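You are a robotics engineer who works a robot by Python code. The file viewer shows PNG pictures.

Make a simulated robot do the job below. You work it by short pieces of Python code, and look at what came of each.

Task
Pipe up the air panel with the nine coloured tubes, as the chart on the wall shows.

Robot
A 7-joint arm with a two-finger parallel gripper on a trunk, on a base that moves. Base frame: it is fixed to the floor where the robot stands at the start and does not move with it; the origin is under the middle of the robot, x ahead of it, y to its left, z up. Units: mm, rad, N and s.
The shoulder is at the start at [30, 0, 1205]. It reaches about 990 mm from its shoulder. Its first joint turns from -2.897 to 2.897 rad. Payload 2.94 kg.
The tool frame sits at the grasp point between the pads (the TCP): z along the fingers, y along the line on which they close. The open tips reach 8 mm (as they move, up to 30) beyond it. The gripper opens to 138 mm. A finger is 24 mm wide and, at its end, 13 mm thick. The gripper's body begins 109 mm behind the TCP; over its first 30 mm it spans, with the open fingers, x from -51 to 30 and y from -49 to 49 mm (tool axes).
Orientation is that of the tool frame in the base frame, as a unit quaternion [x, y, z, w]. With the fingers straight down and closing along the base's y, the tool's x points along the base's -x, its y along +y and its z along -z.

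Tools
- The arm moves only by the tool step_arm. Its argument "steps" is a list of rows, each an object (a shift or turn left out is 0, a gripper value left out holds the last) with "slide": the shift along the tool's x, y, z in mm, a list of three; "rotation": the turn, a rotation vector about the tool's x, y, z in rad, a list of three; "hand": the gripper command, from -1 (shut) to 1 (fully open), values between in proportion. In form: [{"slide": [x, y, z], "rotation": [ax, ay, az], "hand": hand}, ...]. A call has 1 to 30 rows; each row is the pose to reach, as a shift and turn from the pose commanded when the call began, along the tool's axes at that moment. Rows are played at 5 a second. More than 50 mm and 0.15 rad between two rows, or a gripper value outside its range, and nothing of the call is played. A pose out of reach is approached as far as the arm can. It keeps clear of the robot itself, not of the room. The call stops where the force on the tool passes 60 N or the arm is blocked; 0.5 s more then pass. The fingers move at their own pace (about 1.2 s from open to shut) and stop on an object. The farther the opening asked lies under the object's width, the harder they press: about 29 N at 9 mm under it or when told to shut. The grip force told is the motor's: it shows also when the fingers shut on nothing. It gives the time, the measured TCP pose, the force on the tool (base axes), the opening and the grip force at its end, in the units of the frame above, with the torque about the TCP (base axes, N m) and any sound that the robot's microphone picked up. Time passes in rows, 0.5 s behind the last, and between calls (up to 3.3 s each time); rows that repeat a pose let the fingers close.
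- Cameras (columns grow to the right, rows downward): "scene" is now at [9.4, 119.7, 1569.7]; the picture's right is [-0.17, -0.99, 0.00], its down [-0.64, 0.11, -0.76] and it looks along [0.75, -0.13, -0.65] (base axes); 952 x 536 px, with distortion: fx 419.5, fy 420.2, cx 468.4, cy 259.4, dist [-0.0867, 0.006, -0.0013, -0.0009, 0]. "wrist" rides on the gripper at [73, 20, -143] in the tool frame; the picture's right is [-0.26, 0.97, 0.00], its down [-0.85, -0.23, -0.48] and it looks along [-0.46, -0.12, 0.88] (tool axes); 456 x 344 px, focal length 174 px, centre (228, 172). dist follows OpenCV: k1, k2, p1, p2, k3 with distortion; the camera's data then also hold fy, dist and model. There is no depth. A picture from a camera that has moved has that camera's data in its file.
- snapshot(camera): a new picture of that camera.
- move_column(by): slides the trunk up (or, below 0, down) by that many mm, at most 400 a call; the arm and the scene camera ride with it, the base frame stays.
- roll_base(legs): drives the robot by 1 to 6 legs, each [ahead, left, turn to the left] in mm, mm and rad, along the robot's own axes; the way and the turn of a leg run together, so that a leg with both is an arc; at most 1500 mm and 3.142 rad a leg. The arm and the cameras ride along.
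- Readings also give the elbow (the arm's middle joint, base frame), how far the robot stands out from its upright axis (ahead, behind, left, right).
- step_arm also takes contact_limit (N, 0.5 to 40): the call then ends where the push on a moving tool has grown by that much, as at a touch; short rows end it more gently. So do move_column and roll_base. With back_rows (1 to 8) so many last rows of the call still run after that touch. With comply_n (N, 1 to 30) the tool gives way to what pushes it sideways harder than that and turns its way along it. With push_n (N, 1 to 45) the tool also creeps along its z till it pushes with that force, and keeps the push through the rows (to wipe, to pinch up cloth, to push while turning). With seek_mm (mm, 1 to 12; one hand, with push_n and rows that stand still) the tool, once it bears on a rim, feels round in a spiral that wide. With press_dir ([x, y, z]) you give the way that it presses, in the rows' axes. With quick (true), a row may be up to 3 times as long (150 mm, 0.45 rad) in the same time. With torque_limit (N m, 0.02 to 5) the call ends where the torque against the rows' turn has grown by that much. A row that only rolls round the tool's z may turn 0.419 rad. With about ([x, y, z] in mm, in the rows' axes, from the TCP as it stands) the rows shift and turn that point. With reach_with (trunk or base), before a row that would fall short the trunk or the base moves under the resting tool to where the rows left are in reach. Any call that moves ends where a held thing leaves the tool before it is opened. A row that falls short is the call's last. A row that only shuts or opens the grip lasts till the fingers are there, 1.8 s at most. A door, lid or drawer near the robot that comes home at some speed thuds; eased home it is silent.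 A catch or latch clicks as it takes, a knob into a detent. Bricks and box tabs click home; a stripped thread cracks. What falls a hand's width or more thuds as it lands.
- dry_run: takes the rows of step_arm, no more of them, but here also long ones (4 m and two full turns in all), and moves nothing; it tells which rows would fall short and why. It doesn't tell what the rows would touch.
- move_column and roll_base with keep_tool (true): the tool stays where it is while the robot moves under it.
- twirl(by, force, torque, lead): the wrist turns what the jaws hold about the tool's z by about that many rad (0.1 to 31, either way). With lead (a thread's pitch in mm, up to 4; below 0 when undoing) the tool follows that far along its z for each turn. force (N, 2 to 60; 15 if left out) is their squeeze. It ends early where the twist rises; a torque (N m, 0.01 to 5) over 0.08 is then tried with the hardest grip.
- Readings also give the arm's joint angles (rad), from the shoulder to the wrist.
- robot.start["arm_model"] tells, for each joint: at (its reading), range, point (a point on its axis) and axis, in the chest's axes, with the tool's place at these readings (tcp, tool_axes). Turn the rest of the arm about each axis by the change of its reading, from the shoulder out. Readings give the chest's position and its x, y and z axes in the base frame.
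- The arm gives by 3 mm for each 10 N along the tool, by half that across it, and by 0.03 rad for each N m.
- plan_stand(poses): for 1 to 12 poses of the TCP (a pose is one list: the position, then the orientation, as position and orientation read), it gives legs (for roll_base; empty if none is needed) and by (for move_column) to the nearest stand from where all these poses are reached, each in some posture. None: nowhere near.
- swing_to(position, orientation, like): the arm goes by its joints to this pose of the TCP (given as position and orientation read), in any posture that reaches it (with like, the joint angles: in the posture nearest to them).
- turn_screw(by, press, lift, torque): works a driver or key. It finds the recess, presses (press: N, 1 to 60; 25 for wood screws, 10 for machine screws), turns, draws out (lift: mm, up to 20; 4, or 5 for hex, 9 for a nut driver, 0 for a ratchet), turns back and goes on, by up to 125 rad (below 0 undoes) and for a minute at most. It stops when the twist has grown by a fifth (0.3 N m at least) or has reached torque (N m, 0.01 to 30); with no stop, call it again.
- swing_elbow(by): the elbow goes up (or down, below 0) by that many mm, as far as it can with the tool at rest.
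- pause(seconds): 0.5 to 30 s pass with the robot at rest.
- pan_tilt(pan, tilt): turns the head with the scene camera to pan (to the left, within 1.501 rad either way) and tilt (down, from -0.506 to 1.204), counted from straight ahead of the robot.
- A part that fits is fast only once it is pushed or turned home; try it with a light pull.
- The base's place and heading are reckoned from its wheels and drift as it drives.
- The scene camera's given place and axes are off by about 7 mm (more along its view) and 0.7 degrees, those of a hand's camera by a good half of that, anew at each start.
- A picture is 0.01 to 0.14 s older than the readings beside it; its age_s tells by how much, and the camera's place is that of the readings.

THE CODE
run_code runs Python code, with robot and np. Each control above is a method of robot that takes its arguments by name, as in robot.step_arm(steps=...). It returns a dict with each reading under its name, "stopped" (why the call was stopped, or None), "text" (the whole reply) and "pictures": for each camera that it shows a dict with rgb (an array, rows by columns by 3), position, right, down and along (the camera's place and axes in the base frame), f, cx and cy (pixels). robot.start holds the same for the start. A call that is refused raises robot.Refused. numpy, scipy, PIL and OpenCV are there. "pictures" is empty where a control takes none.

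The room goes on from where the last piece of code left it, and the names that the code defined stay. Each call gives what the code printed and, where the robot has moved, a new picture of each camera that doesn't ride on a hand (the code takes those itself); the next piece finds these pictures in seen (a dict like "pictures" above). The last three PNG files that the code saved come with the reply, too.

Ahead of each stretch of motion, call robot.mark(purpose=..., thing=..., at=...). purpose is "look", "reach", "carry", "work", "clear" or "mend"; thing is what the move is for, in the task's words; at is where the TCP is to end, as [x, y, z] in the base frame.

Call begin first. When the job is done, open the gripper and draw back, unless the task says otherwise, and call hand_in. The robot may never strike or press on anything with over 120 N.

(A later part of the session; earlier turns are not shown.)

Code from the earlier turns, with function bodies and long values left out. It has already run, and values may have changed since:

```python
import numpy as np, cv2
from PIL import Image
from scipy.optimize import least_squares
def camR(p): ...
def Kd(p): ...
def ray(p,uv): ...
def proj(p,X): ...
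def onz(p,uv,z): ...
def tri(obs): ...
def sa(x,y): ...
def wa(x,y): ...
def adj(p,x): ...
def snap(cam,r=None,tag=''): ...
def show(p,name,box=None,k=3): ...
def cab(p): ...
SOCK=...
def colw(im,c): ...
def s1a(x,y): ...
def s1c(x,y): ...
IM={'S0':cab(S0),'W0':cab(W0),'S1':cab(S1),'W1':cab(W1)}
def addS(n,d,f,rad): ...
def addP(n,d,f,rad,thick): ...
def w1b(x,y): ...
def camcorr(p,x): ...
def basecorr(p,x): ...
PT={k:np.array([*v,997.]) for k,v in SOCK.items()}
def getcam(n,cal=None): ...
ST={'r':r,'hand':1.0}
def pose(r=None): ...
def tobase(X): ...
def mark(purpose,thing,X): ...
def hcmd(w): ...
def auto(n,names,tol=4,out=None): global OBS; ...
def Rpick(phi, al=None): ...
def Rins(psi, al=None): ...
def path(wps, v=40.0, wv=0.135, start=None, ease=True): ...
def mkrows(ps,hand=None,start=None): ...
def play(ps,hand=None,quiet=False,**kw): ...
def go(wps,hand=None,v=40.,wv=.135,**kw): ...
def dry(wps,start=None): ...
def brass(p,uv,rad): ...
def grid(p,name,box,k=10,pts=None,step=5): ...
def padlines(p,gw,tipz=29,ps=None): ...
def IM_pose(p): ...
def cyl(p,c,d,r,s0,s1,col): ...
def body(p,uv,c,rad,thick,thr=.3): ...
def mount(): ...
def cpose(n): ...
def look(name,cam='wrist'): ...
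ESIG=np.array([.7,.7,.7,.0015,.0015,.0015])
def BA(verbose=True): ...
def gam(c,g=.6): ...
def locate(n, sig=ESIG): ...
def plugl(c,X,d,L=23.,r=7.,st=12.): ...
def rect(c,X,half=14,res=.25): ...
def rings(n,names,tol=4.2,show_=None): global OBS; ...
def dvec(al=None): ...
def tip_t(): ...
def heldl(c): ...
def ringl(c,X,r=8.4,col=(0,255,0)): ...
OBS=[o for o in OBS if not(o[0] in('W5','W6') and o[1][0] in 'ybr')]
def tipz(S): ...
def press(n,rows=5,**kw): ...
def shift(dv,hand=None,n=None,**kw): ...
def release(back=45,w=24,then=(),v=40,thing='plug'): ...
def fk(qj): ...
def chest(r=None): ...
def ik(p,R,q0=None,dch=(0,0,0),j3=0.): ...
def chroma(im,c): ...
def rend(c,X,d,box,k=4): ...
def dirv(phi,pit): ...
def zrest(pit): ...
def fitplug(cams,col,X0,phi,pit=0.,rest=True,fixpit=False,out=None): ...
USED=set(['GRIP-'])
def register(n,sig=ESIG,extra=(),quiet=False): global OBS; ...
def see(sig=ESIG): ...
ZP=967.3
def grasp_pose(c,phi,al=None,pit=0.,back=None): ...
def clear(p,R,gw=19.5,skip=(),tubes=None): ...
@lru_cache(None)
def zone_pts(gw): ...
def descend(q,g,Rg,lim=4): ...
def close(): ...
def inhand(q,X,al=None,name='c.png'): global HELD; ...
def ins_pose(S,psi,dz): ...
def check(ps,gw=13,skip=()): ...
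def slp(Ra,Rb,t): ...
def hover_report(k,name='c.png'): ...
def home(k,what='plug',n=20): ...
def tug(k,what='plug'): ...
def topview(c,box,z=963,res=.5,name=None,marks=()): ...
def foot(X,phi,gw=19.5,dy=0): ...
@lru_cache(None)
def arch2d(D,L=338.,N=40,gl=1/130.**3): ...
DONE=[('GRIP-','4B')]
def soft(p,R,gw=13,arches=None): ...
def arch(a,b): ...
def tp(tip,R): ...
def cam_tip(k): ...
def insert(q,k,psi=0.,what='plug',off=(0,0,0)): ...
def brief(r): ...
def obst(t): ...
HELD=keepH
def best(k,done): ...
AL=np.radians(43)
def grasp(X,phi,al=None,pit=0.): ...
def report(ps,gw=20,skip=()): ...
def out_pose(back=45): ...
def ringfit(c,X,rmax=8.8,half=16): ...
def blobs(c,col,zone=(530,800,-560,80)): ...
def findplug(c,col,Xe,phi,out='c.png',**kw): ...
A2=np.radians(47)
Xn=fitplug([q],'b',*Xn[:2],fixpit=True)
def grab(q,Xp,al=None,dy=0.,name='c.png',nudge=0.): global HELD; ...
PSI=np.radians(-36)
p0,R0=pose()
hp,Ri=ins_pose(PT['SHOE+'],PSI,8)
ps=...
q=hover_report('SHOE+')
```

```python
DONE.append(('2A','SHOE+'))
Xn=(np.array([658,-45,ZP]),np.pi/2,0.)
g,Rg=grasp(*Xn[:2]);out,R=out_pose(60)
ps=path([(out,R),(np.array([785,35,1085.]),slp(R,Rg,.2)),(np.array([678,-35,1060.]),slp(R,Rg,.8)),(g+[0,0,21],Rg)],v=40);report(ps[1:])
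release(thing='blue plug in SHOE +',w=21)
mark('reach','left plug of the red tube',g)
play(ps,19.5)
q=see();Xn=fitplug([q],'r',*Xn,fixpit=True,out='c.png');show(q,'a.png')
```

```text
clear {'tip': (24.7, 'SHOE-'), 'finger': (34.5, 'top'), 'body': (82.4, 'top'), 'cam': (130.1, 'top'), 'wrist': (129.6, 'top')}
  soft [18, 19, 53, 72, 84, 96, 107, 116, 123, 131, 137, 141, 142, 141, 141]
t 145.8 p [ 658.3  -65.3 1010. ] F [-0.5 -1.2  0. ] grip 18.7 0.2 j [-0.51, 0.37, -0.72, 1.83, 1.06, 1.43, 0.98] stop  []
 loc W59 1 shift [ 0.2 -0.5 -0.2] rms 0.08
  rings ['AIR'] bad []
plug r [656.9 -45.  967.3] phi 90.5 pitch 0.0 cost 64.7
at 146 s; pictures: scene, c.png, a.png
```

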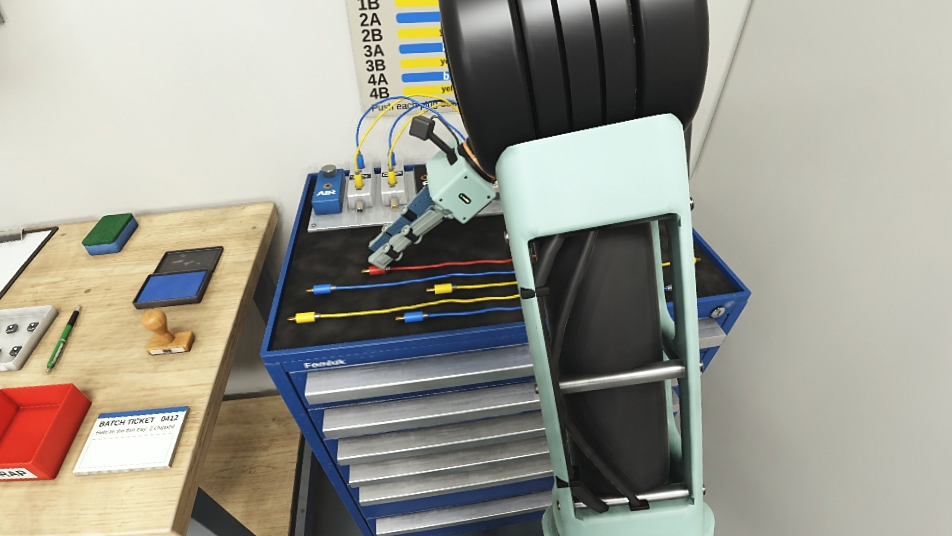

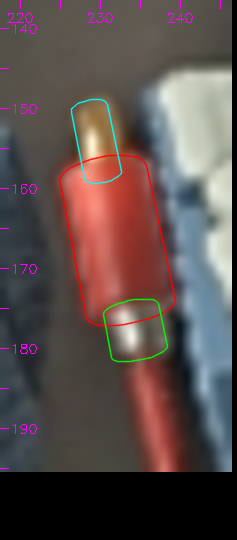

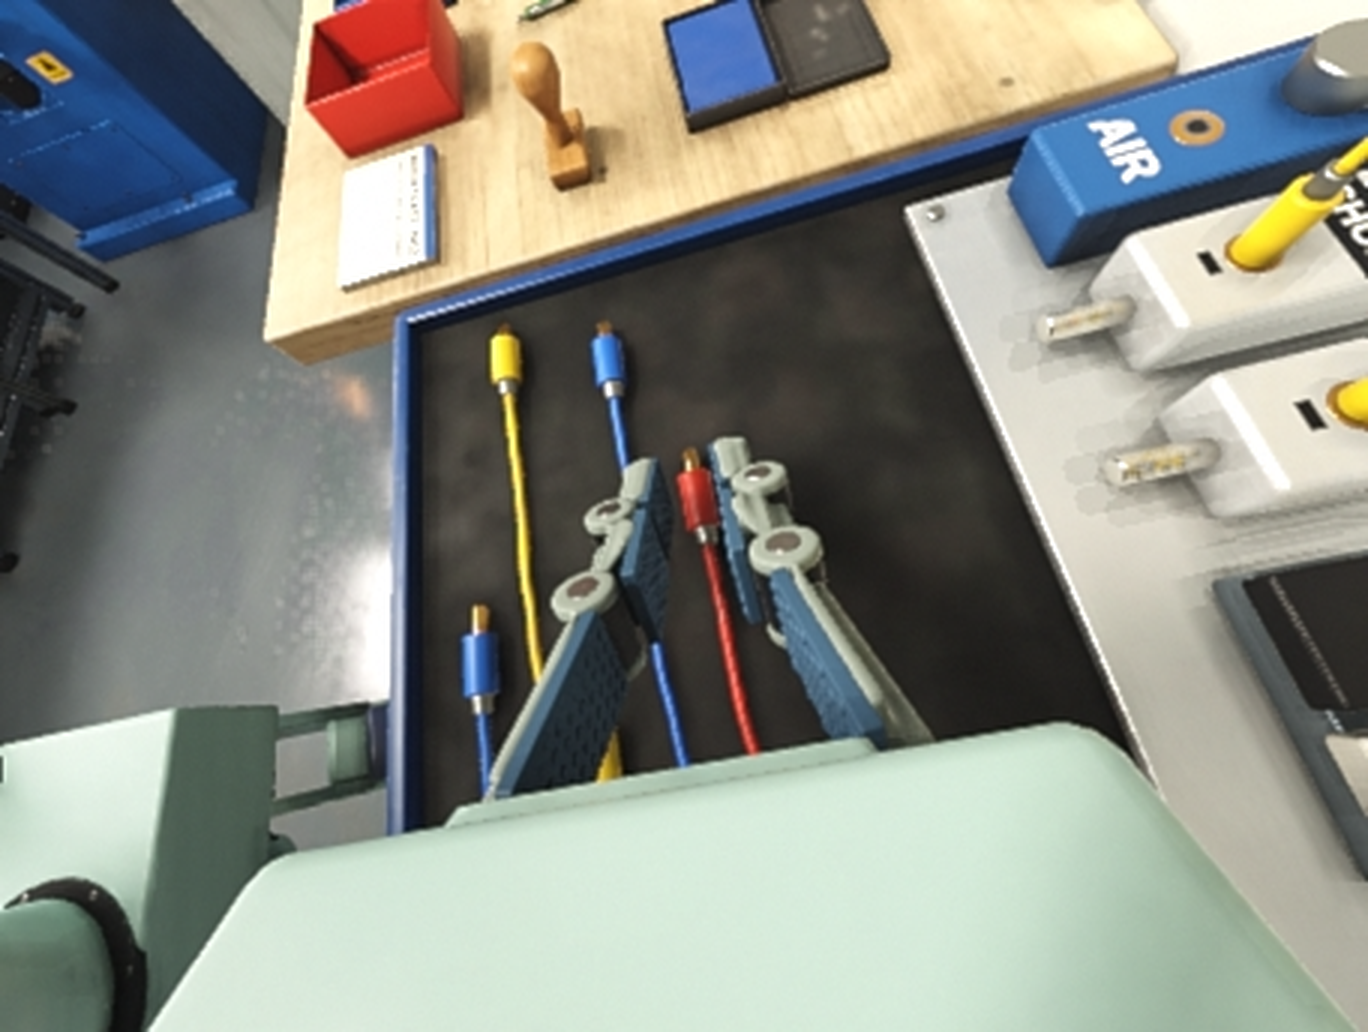

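```python
def patch(c,X,hw,hu,res=.3):
    a=np.arange(-hw,hw+1e-6,res);b=np.arange(-hu,hu+1e-6,res);G=np.stack(np.meshgrid(a,b,indexing='ij'),-1).reshape(-1,2)
    uv=proj(c,np.c_[G+X[:2],np.full(len(G),X[2])]).astype(np.float32).reshape(len(a),len(b),2)
    if uv.min()<1 or uv[...,0].max()>c['rgb'].shape[1]-2 or uv[...,1].max()>c['rgb'].shape[0]-2:return None
    return cv2.remap(c['rgb'].astype(np.float32).mean(2),uv[...,0],uv[...,1],cv2.INTER_CUBIC)
def match(c,k,X=None):
    X=LM[k]['X'] if X is None else X;hw,hu=LM[k]['h']
    v=X-c['position'];dz=v@camR(c)[:,2]
    if dz<30 or np.linalg.norm(v)>330:return None
    im=patch(c,X,hw+4.8,hu+4.8)
    if im is None:return None
    # blur the template as this view blurs it
    J=(proj(c,np.array([X+[1,0,0],X+[0,1,0]]))-proj(c,X)).T;C=np.linalg.inv(J.T@J)*(.6/.3)**2+np.eye(2)*.3
    n=min(15,int(2.5*np.sqrt(np.linalg.eigvalsh(C).max())));t=np.arange(-n,n+1);G=np.stack(np.meshgrid(t,t,indexing='ij'),-1)
    K=np.exp(-.5*np.einsum('...i,ij,...j',G,np.linalg.inv(C),G));T=cv2.filter2D(LM[k]['T'],-1,(K/K.sum()).astype(np.float32),borderType=cv2.BORDER_REPLICATE)
    S=cv2.matchTemplate(im,T,cv2.TM_CCOEFF_NORMED);i,j=np.unravel_index(S.argmax(),S.shape)
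    if S[i,j]<.8 or not(0<i<S.shape[0]-1 and 0<j<S.shape[1]-1):return None
    di=.5*(S[i-1,j]-S[i+1,j])/(S[i-1,j]-2*S[i,j]+S[i+1,j]);dj=.5*(S[i,j-1]-S[i,j+1])/(S[i,j-1]-2*S[i,j]+S[i,j+1])
    return X+[(i+di)*.3-4.8,(j+dj)*.3-4.8,0],S[i,j]
refs={'AIR_t':('W6',(849,43),(11,19)),'SHOE_t':('W6',(897,-15),(13,15)),'GRIP_t':('W4',(897,-75),(13,15)),'SHOE_m':('W6',(846,-15),(5.4,9)),'GRIP_m':('W38',(846,-75),(5.4,9)),
'P_t':('W38',(850,-136),(9,11)),'1A_t':('W38',(826.5,-180),(8.4,14)),'2A_t':('W38',(826.5,-222),(8.4,14)),'3A_t':('W50',(826.5,-264),(8.4,14)),'4A_t':('W50',(826.5,-306),(8.4,14)),'3B_t':('W26',(877,-264),(8.4,14)),
'LIFT_t':('W26',(897,-375),(13,15)),'STOP_t':('W22',(897,-440),(13,15)),'LIFT_m':('W22',(846,-375),(5.4,9)),'STOP_m':('W22',(846,-440),(5.4,9)),'LIFT_p':('W22',(916.5,-375),(6.6,9)),'STOP_p':('W22',(916.5,-440),(6.6,9))}
import io,contextlib
def silent(f,*a,**k):
    with contextlib.redirect_stdout(io.StringIO()):return f(*a,**k)
LOC={n:silent(locate,n)[0] for n in IM if n[0]=='W' and sum(o[0]==n and o[1] in SOCK for o in OBS)>=3 and 'pose' in IM[n]}
LM={};tiles=[]
for k,(n,xy,h) in refs.items():
    c=LOC[n];X=np.array([*xy,995.4]);T=patch(c,X,*h)
    if T is None:print(k,'out');continue
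    LM[k]={'X':X,'h':h,'T':T};obs=[(c,proj(c,X)[0])]
    for m,cc in LOC.items():
        if m==n:continue
        f=match(cc,k)
        if f is not None and np.linalg.norm(f[0]-X)<3.5:obs.append((cc,proj(cc,f[0])[0]))
    o=least_squares(lambda Y:np.concatenate([proj(cc,Y)[0]-uv for cc,uv in obs]+[[(Y[2]-995.4)*.1]])/.2,X,loss='soft_l1')
    print(k,len(obs),o.x-X,round(float(np.sqrt((o.fun**2).mean())*.2),2));LM[k]['X']=o.x
    tiles.append(np.pad(T,((0,90-T.shape[0]),(0,130-T.shape[1]))))
while len(tiles)%6:tiles.append(tiles[0]*0)
Image.fromarray(np.vstack([np.hstack(tiles[i:i+6]) for i in range(0,len(tiles),6)]).clip(0,255).astype(np.uint8)).resize((1560,540)).save('a.png')
```

```text
AIR_t 14 [-0.3 -0.5  0.7] 0.11
SHOE_t 15 [-0.3 -0.1  0.4] 0.08
GRIP_t 18 [-0.1 -0.1  0.2] 0.18
SHOE_m 21 [-0.  -0.2  0.3] 0.23
GRIP_m 21 [-0.1 -0.4  0.3] 0.22
P_t 27 [ 0.1 -0.3  0.2] 0.19
1A_t 25 [ 0.1 -0.   0.2] 0.15
2A_t 26 [0.1 0.3 0.2] 0.1
3A_t 19 [-0.5 -0.1  0.3] 0.09
4A_t 23 [-0.4  0.1  0.3] 0.09
3B_t 14 [-0.2  0.   0.2] 0.12
LIFT_t 21 [-0.2  0.3  0.3] 0.09
STOP_t 16 [-0.4  0.3  0.4] 0.12
LIFT_m 25 [-0.1  0.3  0.4] 0.09
STOP_m 22 [-0.1  0.4  0.4] 0.11
LIFT_p 17 [-0.4  0.1  0.4] 0.16
STOP_p 16 [-0.3  0.3  0.3] 0.16
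at 146 s; pictures: a.png
```

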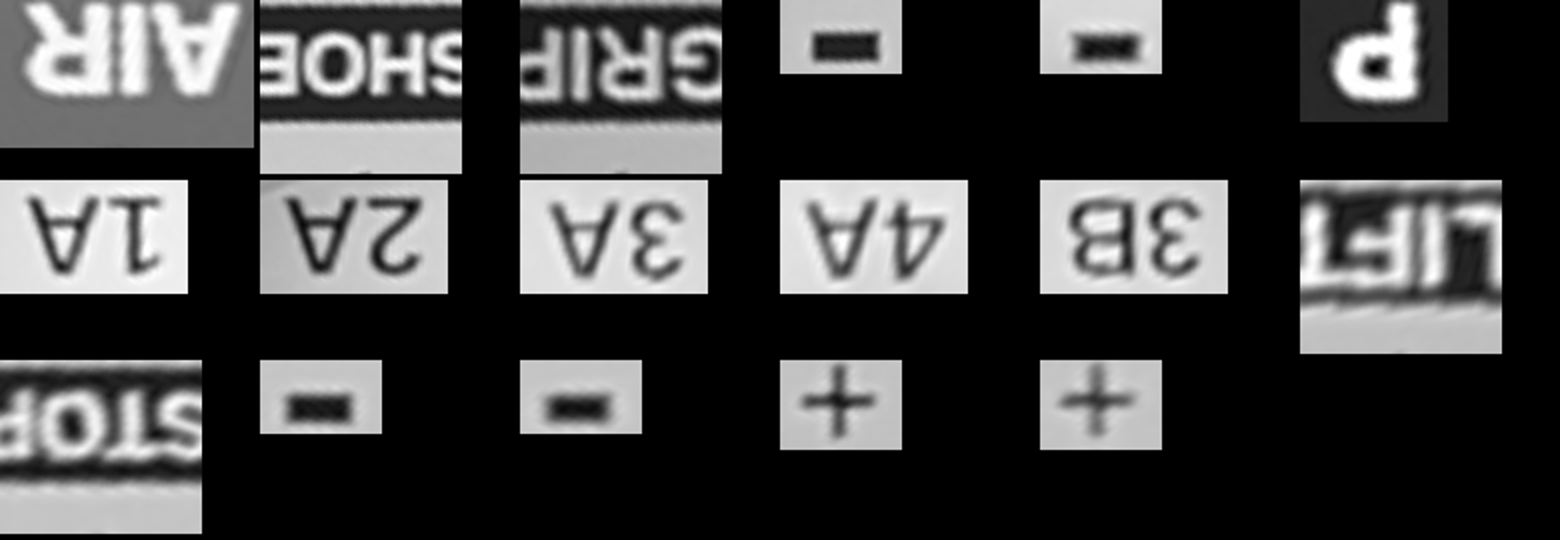

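```python
for k in LM:PT[k]=LM[k]['X']
def locate(n,sig=ESIG):
    c=getcam(n);ob=[o for o in OBS if o[0]==n];P=np.array([PT[o[1]] for o in ob]);U=np.array([o[2] for o in ob])
    if not ob:return c,np.zeros(6)
    o=least_squares(lambda x:np.r_[((proj(camcorr(c,x),P)-U)/.25).ravel(),x/sig],np.zeros(6),x_scale=[1,1,1,.002,.002,.002],loss='soft_l1',f_scale=1.5)
    q=camcorr(c,o.x);R=camR(c);dR=camR(q)@R.T
    P0,R0=c['pose'];q['pose']=(q['position']+dR@(P0-c['position']),dR@R0);q['rms']=round(float(np.sqrt(((proj(q,P)-U)**2).mean())),2)
    return q,o.x
def register(n,sig=np.array([.9,.9,.9,.0015,.0015,.0015]),extra=(),quiet=False):
    global OBS
    c=getcam(n);ob=[]
    for k in SOCK:
        if k in USED:continue
        v=PT[k]-c['position'];dz=v@camR(c)[:,2]
        if dz<20 or np.linalg.norm(v)>400:continue
        uv=proj(c,PT[k])[0]
        if not(8<uv[0]<c['rgb'].shape[1]-8 and 8<uv[1]<c['rgb'].shape[0]-8):continue
        f=ringfit(c,PT[k])
        if f is not None: ob.append((n,k,proj(c,f[0])[0]))
    for k in LM:
        f=match(c,k)
        if f is not None: ob.append((n,k,proj(c,f[0])[0]))
    bad=[]
    while True:
        OBS=[o for o in OBS if o[0]!=n]+ob
        q,x=locate(n,sig)
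        if not ob:break
        e=[np.linalg.norm(proj(q,PT[o[1]])[0]-o[2]) for o in ob];i=int(np.argmax(e))
        if e[i]<.6:break
        bad.append(ob.pop(i)[1])
    if not quiet:print('  loc',n,'shift',q['pose'][0]-c['pose'][0],'rms',q.get('rms'),[o[1] for o in ob],'bad',bad)
    q['name']=n;q['x']=x;q['n']=len(ob);return q
q=register('W59');Xn=fitplug([q],'r',*Xn,fixpit=True)
if grab(q,Xn,dy=-.3,name='b.png'):
    p0,R0=pose();hp,Ri=ins_pose(PT['AIR'],np.radians(-8),8)
    ps=path([(p0+[0,8,32],slp(R0,Ri,.05)),tp((690,35,1035),slp(R0,Ri,.6)),tp((835,48,1020),slp(R0,Ri,.98)),(hp,Ri)],v=38);report(ps[2:],13)
    mark('carry','red tube to AIR',ins_pose(PT['AIR'],np.radians(-8),-12)[0])
    play(ps,0)
    q=hover_report('AIR');show(q,'a.png')
```

```text
loc W59 shift [ 0.1 -0.8 -0.2] rms 0.07 ['AIR', 'AIR_t', 'SHOE_m'] bad []
plug r [656.7 -45.6 967.3] phi 90.4 pitch 0.0 cost 64.9
t 147.1 p [658.8 -65.2 989. ] F [-0.4 -0.5  2.1] grip 19.1 0.1 j [-0.5, 0.4, -0.71, 1.86, 1.08, 1.41, 0.93] stop  []
  off [ 1.6 -0.1  1. ]
t 148.3 p [658.8 -65.4 988.7] F [ 0.2 -0.4  0.4] grip 12.7 26.4 j [-0.5, 0.4, -0.71, 1.85, 1.08, 1.4, 0.93] stop  ['mean force: [0.23, 0.14, 1.27]']
  loc W60 shift [-0.6 -0.2 -0.4] rms 0.12 ['AIR', 'AIR_t', 'SHOE_m'] bad []
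  in hand d,h,y 19.8 -20.9 -0.8
  h used -22.4
GRIPPED
  clear {'tip': (23.6, 'cylL'), 'finger': (39.7, 'SHOE-'), 'body': (136.2, 'cylL'), 'cam': (110.2, 'top'), 'wrist': (179.3, 'top')}
  soft [150, 153, 154, 159, 159, 156, 152, 143, 128, 104, 76, 52, 39, 33]
t 152.0 p [ 844.7   46.5 1046.9] F [-0.6 -0.5  0.9] grip 12.7 26.4 j [-1.0, 0.57, -0.65, 1.36, -0.18, 0.7, 0.79] stop  []
  loc W61 shift [-0.7 -0.2 -0. ] rms 0.09 ['AIR', '1A', 'AIR_t', 'SHOE_t', 'SHOE_m', 'GRIP_m', '1A_t'] bad []
  tip-socket [-1.1 -0.8  6.6] axis [  -0.2    0.5 -100. ]
at 152 s; pictures: scene, b.png, c.png, a.png
```

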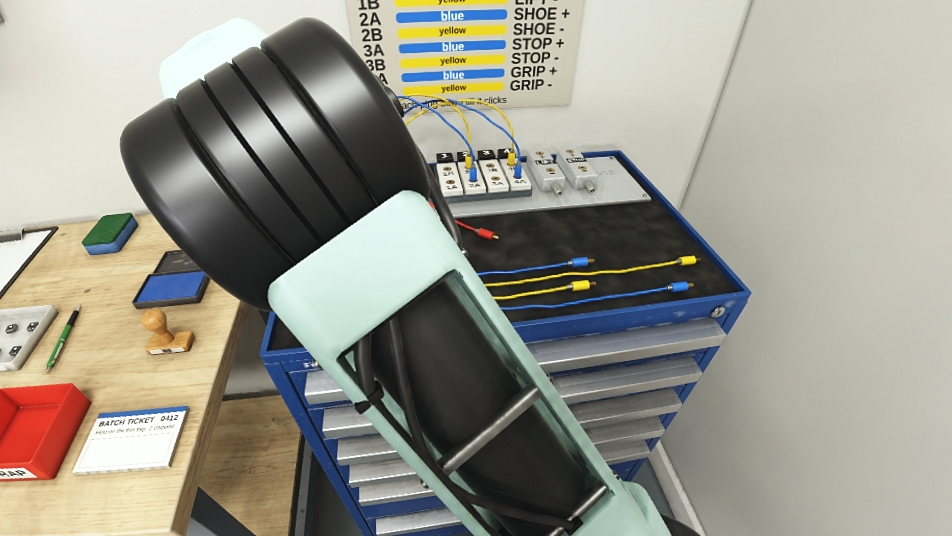

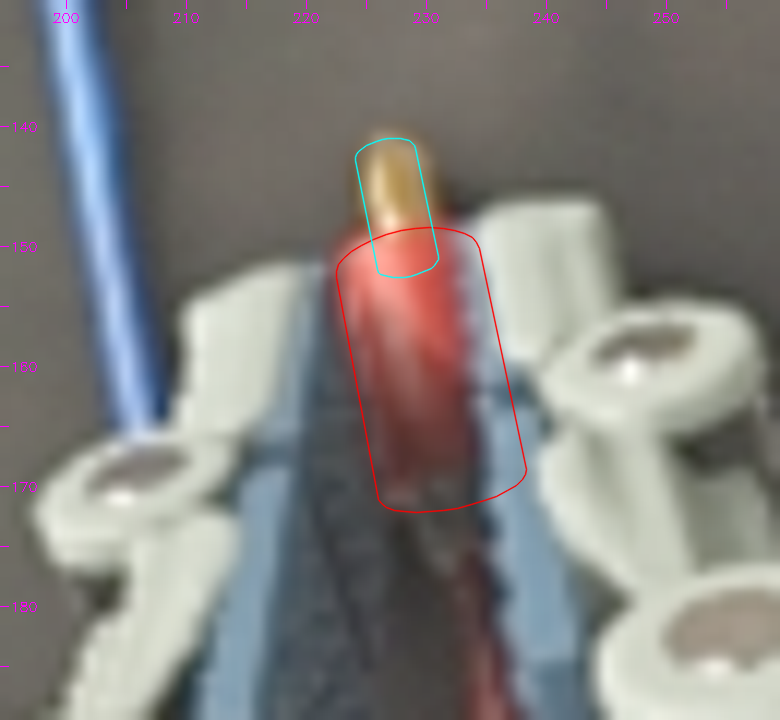

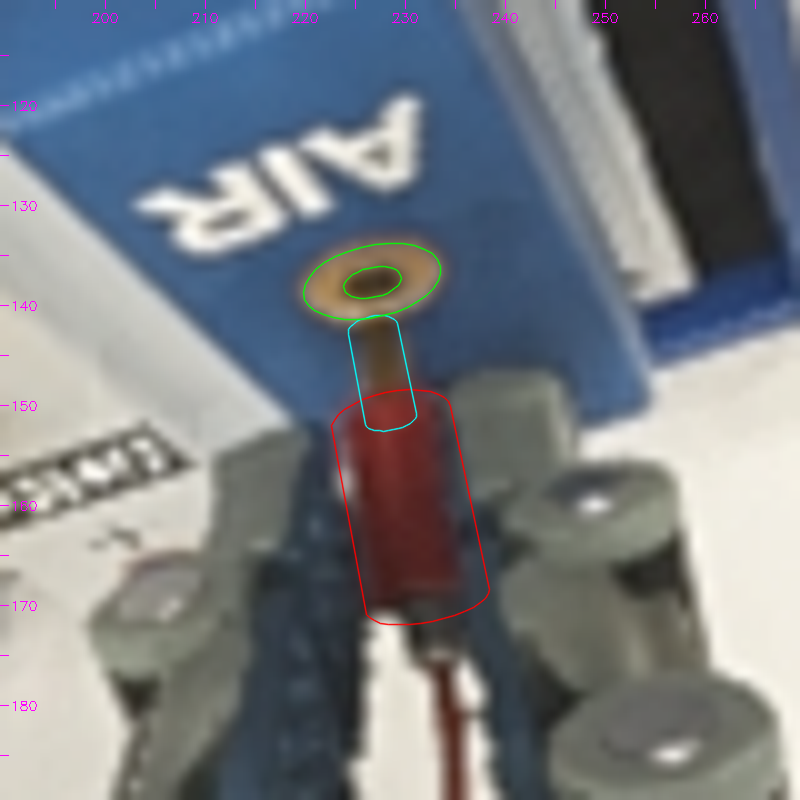

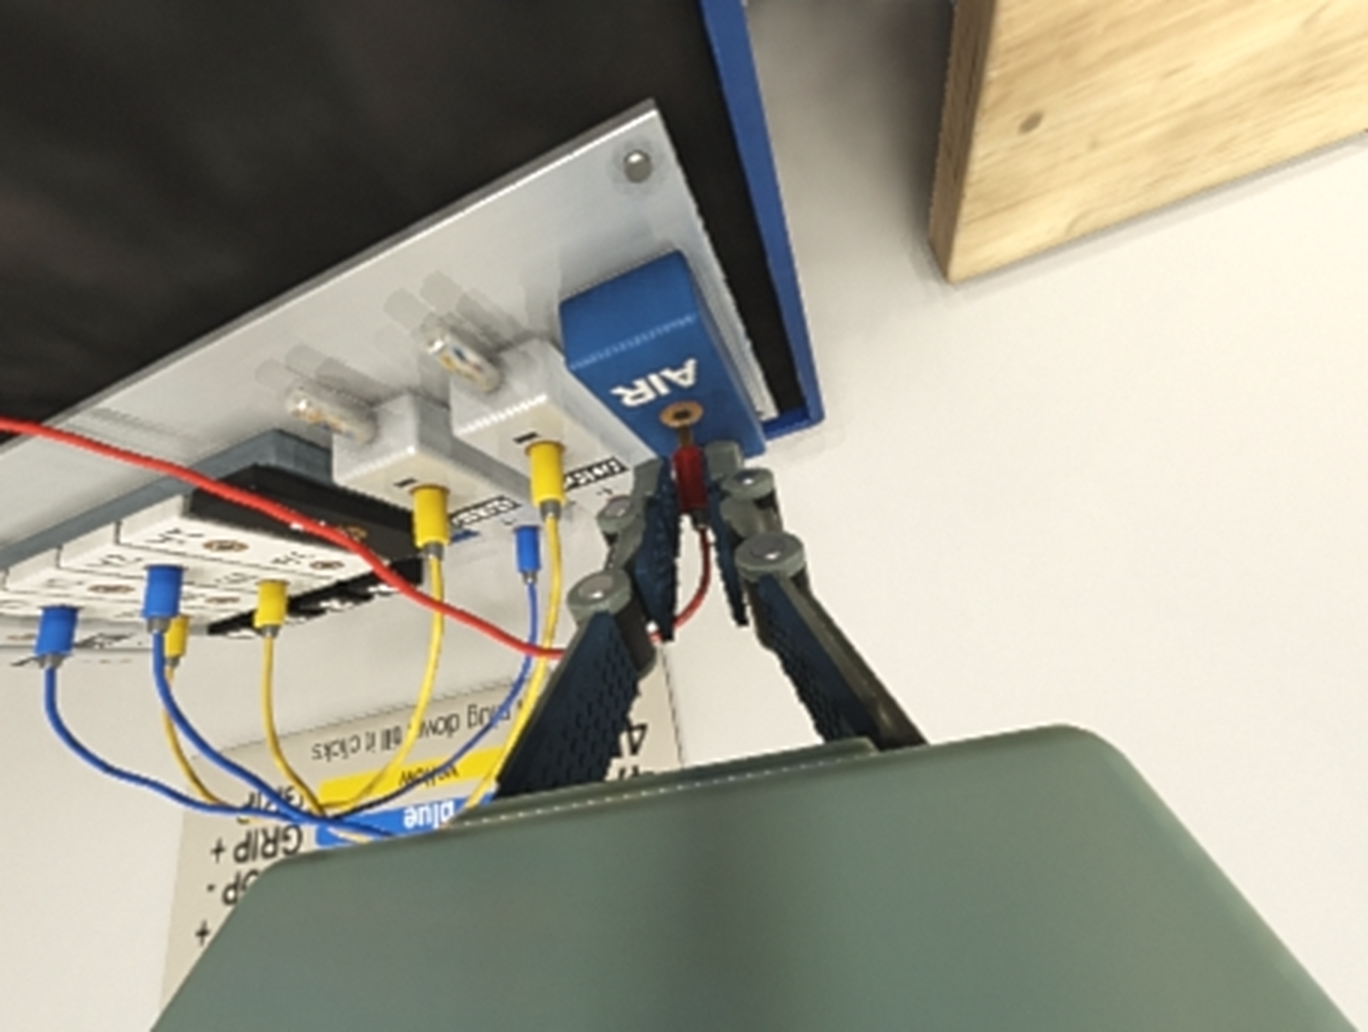

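```python
HELD['c'][1]=.35
ok=insert(q,'AIR',np.radians(-8),'red plug')
q=hover_report('AIR');sA=look('S63','scene')
Xf=fitplug([sA],'r',onz(sA,(486,234),ZP),np.radians(-128),fixpit=True,out='a.png')
for al in(43,47,51):
    g,Rg=grasp(*Xf[:2],al=np.radians(al));print(al,clear(g,Rg),soft(g,Rg,20),ik(g,Rg,[0,.6,0,1.1,-.5,1.6,-1.5]),ik(g+[0,0,25],Rg,[0,.6,0,1.1,-.5,1.6,-1.5]))
```

```text
t 153.3 p [ 847.    48.1 1034.2] F [ 0.7 -1.1  6.1] grip 12.7 26.3 j [-1.01, 0.59, -0.66, 1.39, -0.19, 0.65, 0.81] stop  []
  loc W62 shift [ 0.2  0.5 -0.1] rms 0.09 ['AIR', 'AIR_t', 'SHOE_m', 'GRIP_m', 'P_t', '1A_t'] bad []
  cam tip [ 0.3 -0.  -6. ]  reading [-0.2  2.  -5.4]
t 155.0 p [ 846.9   47.5 1028.4] F [ 0.1 -1.1 20.7] grip 12.7 26.4 j [-1.02, 0.6, -0.67, 1.42, -0.2, 0.61, 0.83] stop  ['mean force: [0.08, -1.02, 13.81]', 'heard: snap']
  tip [  0.6   1.5 -10.8]
t 155.7 p [ 848.3   48.1 1029. ] F [ 1.5 -0.8 -8.4] grip 12.7 26.4 j [-0.99, 0.59, -0.64, 1.38, -0.18, 0.67, 0.79] stop  []
  tip [  0.4   2.  -11. ] Fz -8.4
HOLDS
  loc W63 shift [ 0.6 -0.2 -0.4] rms 0.07 ['AIR_t', 'SHOE_m', 'GRIP_m', 'P_t', '1A_t'] bad []
  tip-socket [  0.8  -0.  -12.6] axis [  -1.3   -0.6 -100. ]
plug r [ 718.1 -222.2  967.3] phi -127.3 pitch 0.0 cost 48.4
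43 {'tip': (63.3, 'valves'), 'finger': (13.5, 'top'), 'body': (32.1, 'valves'), 'cam': (126.0, 'GRIP-'), 'wrist': (40.9, 'wall')} {'GRIP-/4B': -0.0, '4A/GRIP+': 41.0, '2B/SHOE-': 2.0, '2A/SHOE+': 10.0} ([-0.53, 1.07, -0.78, 0.73, -0.0, 2.01, -1.01], 1.6) ([-0.56, 1.03, -0.83, 0.76, -0.0, 2.01, -1.05], 9.2)
47 {'tip': (63.6, 'valves'), 'finger': (15.0, 'top'), 'body': (41.0, 'valves'), 'cam': (134.9, 'valves'), 'wrist': (49.9, 'wall')} {'GRIP-/4B': -0.0, '4A/GRIP+': 45.0, '2B/SHOE-': -0.0, '2A/SHOE+': 14.0} ([-0.27, 0.92, -0.04, 0.79, -0.46, 2.01, -0.75], 0.0) ([-0.52, 1.0, -0.76, 0.74, -0.0, 2.01, -1.02], 1.3)
51 {'tip': (63.9, 'valves'), 'finger': (16.5, 'top'), 'body': (49.5, 'valves'), 'cam': (140.7, '2A'), 'wrist': (59.7, 'wall')} {'GRIP-/4B': 3.0, '4A/GRIP+': 49.0, '2B/SHOE-': 1.0, '2A/SHOE+': 19.0} ([-0.24, 0.86, -0.0, 0.87, -0.43, 1.94, -0.72], 0.0) ([-0.24, 0.86, -0.0, 0.8, -0.45, 2.0, -0.75], 0.0)
at 156 s; pictures: scene, c.png, a.png
```

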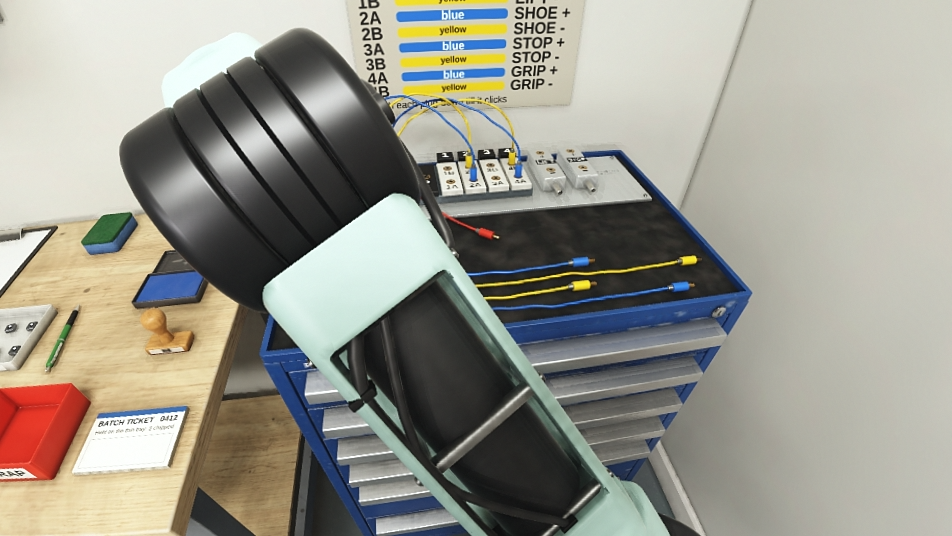

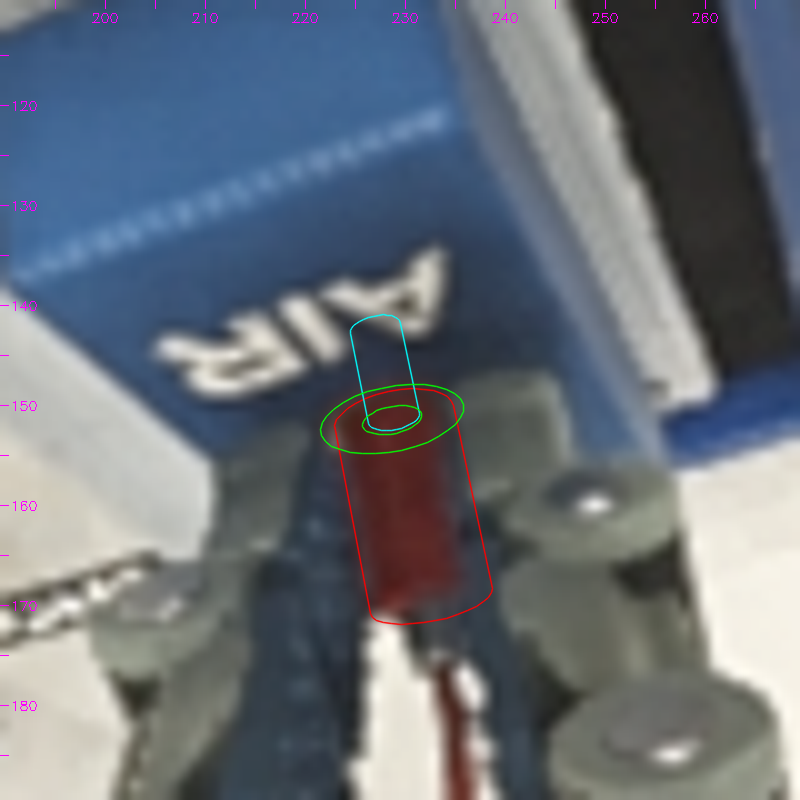

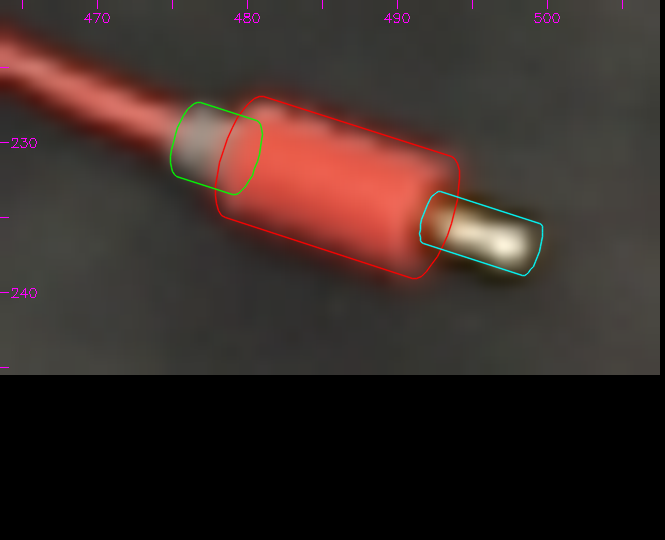

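```python
A2=np.radians(49);PH=np.radians(-121.5)
def skew(Xp,ph):
    # keep the pad contact (6 mm behind the centre) on the plug's axis
    X,phi,_=Xp;return (X-6*dirv(phi,0)+6*dirv(ph,0),ph,0.)
g,Rg=grasp(*skew(Xf,PH)[:2],al=A2);print(clear(g,Rg),soft(g,Rg,21),ik(g+[0,0,22],Rg,[0,.6,0,1.1,-.5,1.6,-1.5]))
out,R=out_pose(55)
ps=path([(out,R),(np.array([745,-10,1100.]),slp(R,Rg,.3)),(np.array([722,-150,1065.]),slp(R,Rg,.8)),(g+[0,0,22],Rg)],v=40);report(ps[1:])
print(robot.dry_run(steps=mkrows(ps))['text'])
release(thing='red plug in AIR',w=21)
mark('reach','free end of the red tube',g)
play(ps,21.5)
q=see();Xn=fitplug([q,sA],'r',*Xf,out='c.png');Xn=fitplug([q],'r',*Xn[:2],fixpit=True);show(q,'a.png')
```

```text
{'tip': (64.4, 'valves'), 'finger': (15.7, 'top'), 'body': (45.5, 'valves'), 'cam': (140.9, 'valves'), 'wrist': (70.0, 'GRIP-')} {'GRIP-/4B': 13.0, '4A/GRIP+': 64.0, '2B/SHOE-': 2.0, '2A/SHOE+': 36.0} ([-0.27, 0.83, -0.0, 0.88, -0.5, 1.95, -0.81], 0.0)
  clear {'tip': (48.1, 'AIR'), 'finger': (37.7, 'top'), 'body': (67.5, 'valves'), 'cam': (142.6, 'top'), 'wrist': (73.9, 'wall')}
  soft [52, 63, 74, 86, 95, 103, 106, 107, 92, 78, 67, 43, 22, 10]
every row is in reach
t 160.6 p [ 728.5 -207.8 1015.5] F [0.7 0.4 0. ] grip 20.7 0.1 j [-0.44, 0.84, -0.39, 0.9, -0.27, 1.89, -0.94] stop  []
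  loc W64 shift [0.9 0.9 0.5] rms 0.1 ['3A', '3B', 'LIFT-', 'STOP-', 'STOP+', '2A_t', '3A_t', '4A_t', '3B_t', 'LIFT_t', 'LIFT_m'] bad []
plug r [ 719.4 -222.4  967.3] phi -128.3 pitch -0.0 cost 109.1
plug r [ 719.4 -222.4  967.3] phi -128.3 pitch 0.0 cost 59.7
at 161 s; pictures: scene, c.png, a.png
```

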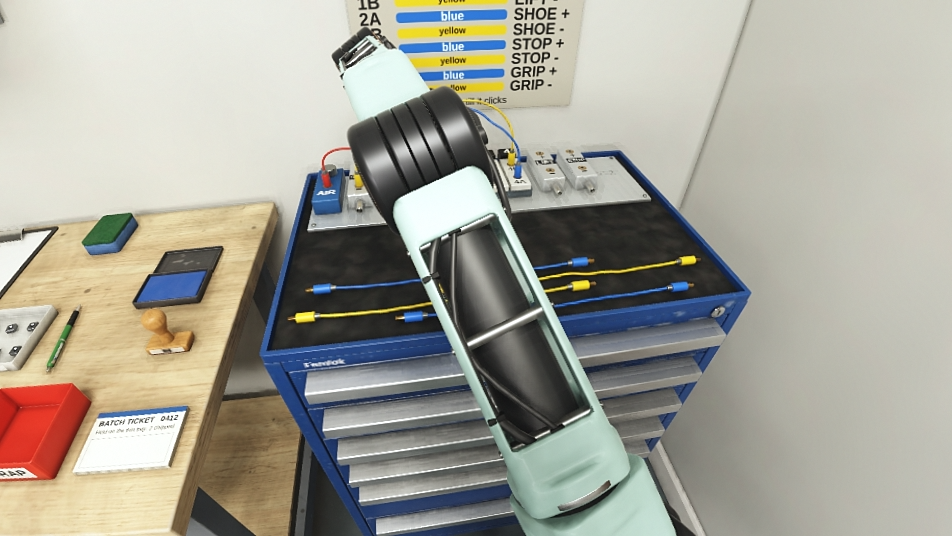

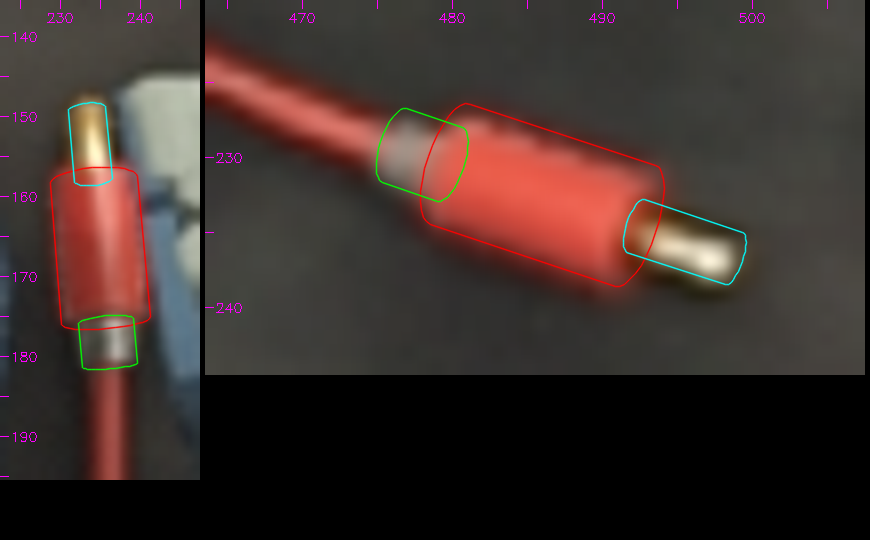

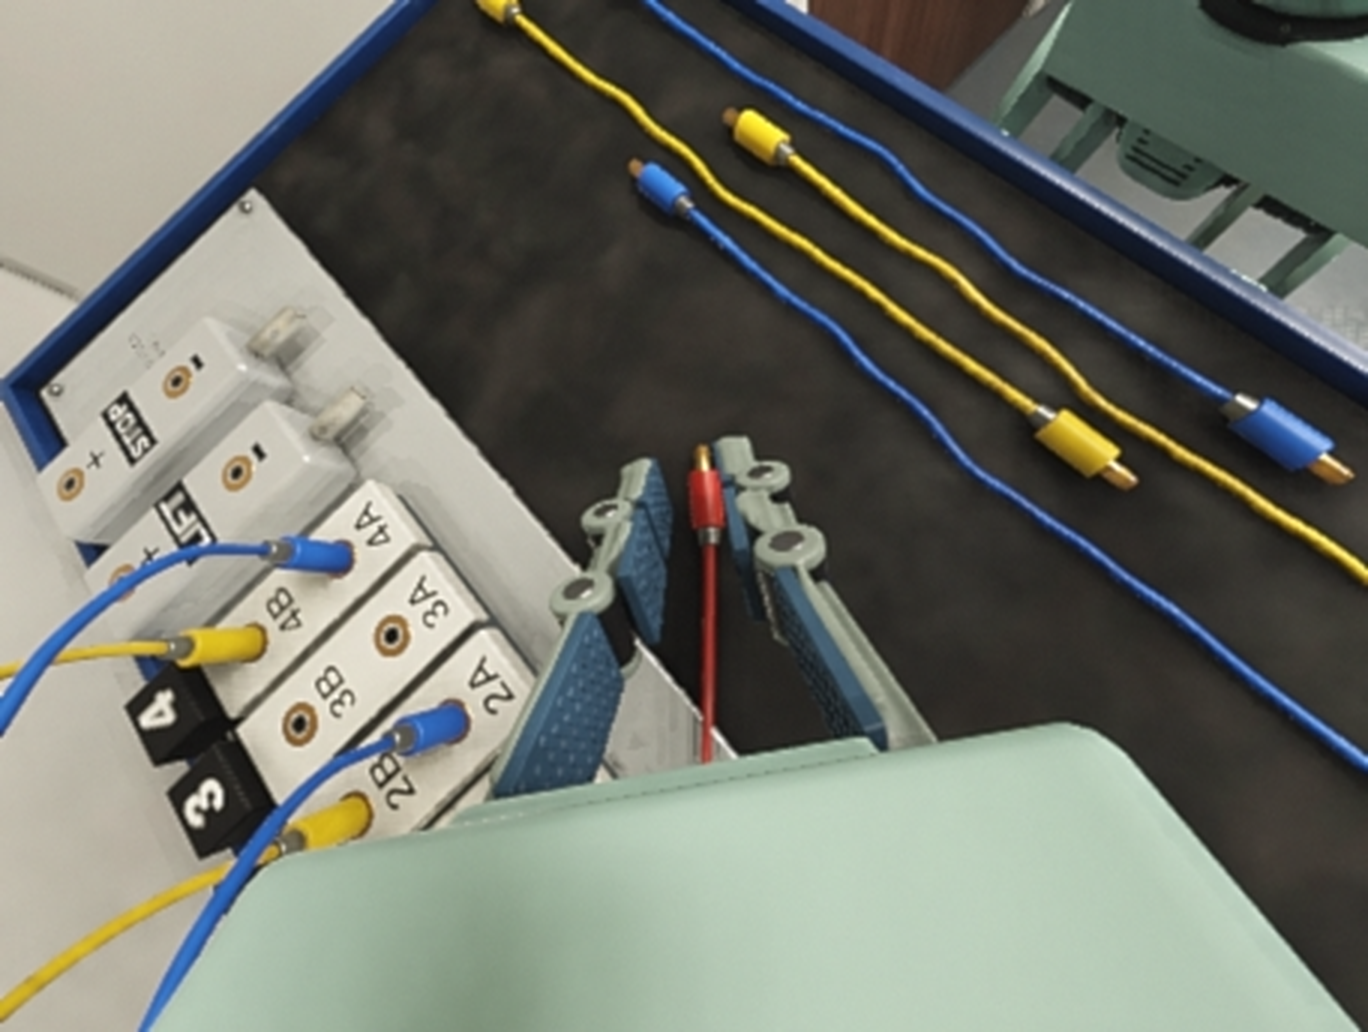

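```python
if grab(q,skew(Xn,np.radians(-124)),al=A2,name='b.png'):
    p0,R0=pose();hp,Ri=ins_pose(PT['P'],0,9)
    ps=path([(p0+[-4,0,30],slp(R0,Ri,.06)),tp((745,-180,1030),slp(R0,Ri,.6)),tp((820,-140,1018),Ri),(hp,Ri)],v=35);report(ps[2:],13);print(ik(hp,Ri))
    mark('carry','red tube to P',ins_pose(PT['P'],0,-12)[0])
    play(ps,0)
    q=hover_report('P');show(q,'a.png')
```

```text
t 162.5 p [ 728.7 -205.8  989.8] F [ 0.   0.4 -0.3] grip 20.7 0.1 j [-0.44, 0.89, -0.43, 0.88, -0.21, 1.89, -0.9] stop stopped in row 5: the force on the tool changed by as much as was aske []
  off [-1.3  1.9  0.6]
t 163.5 p [ 728.7 -205.8  989.8] F [-1.1  0.2 -1.1] grip 13.5 29.5 j [-0.44, 0.89, -0.42, 0.88, -0.21, 1.89, -0.9] stop  ['mean force: [-0.04, 0.09, 0.05]']
  loc W65 shift [ 1.   0.3 -0.1] rms 0.13 ['3A', '3B', 'LIFT-', 'LIFT+', 'STOP-', '2A_t', '3A_t', '4A_t', '3B_t', 'LIFT_t', 'LIFT_m'] bad []
  in hand d,h,y 19.4 -22.3 -1.2
  h used -23.6
GRIPPED
  clear {'tip': (25.4, 'valves'), 'finger': (37.5, 'GRIP-'), 'body': (123.9, '2A'), 'cam': (93.2, 'top'), 'wrist': (117.5, 'wall')}
  soft [57, 73, 86, 85, 83, 79, 76, 72, 68, 63, 49, 33, 24]
([-0.21, 0.24, -0.0, 1.81, -0.57, 0.3, 0.69], 0.0)
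t 167.0 p [ 846.5 -135.6 1048.8] F [-0.1 -0.5  0.2] grip 13.5 29.0 j [-0.59, 0.26, -0.45, 1.81, -0.17, 0.26, 0.35] stop  []
  loc W66 shift [ 0.4 -0.1 -0.7] rms 0.11 ['P', '1A', '1B', '3A', 'LIFT-', 'AIR_t', 'SHOE_t', 'SHOE_m', 'GRIP_m', 'P_t', '1A_t', '2A_t', '3A_t', '4A_t', 'LIFT_m'] bad []
  tip-socket [ 0.3 -0.9  8.6] axis [  -0.1   -0.2 -100. ]
at 167 s; pictures: scene, b.png, c.png, a.png
```

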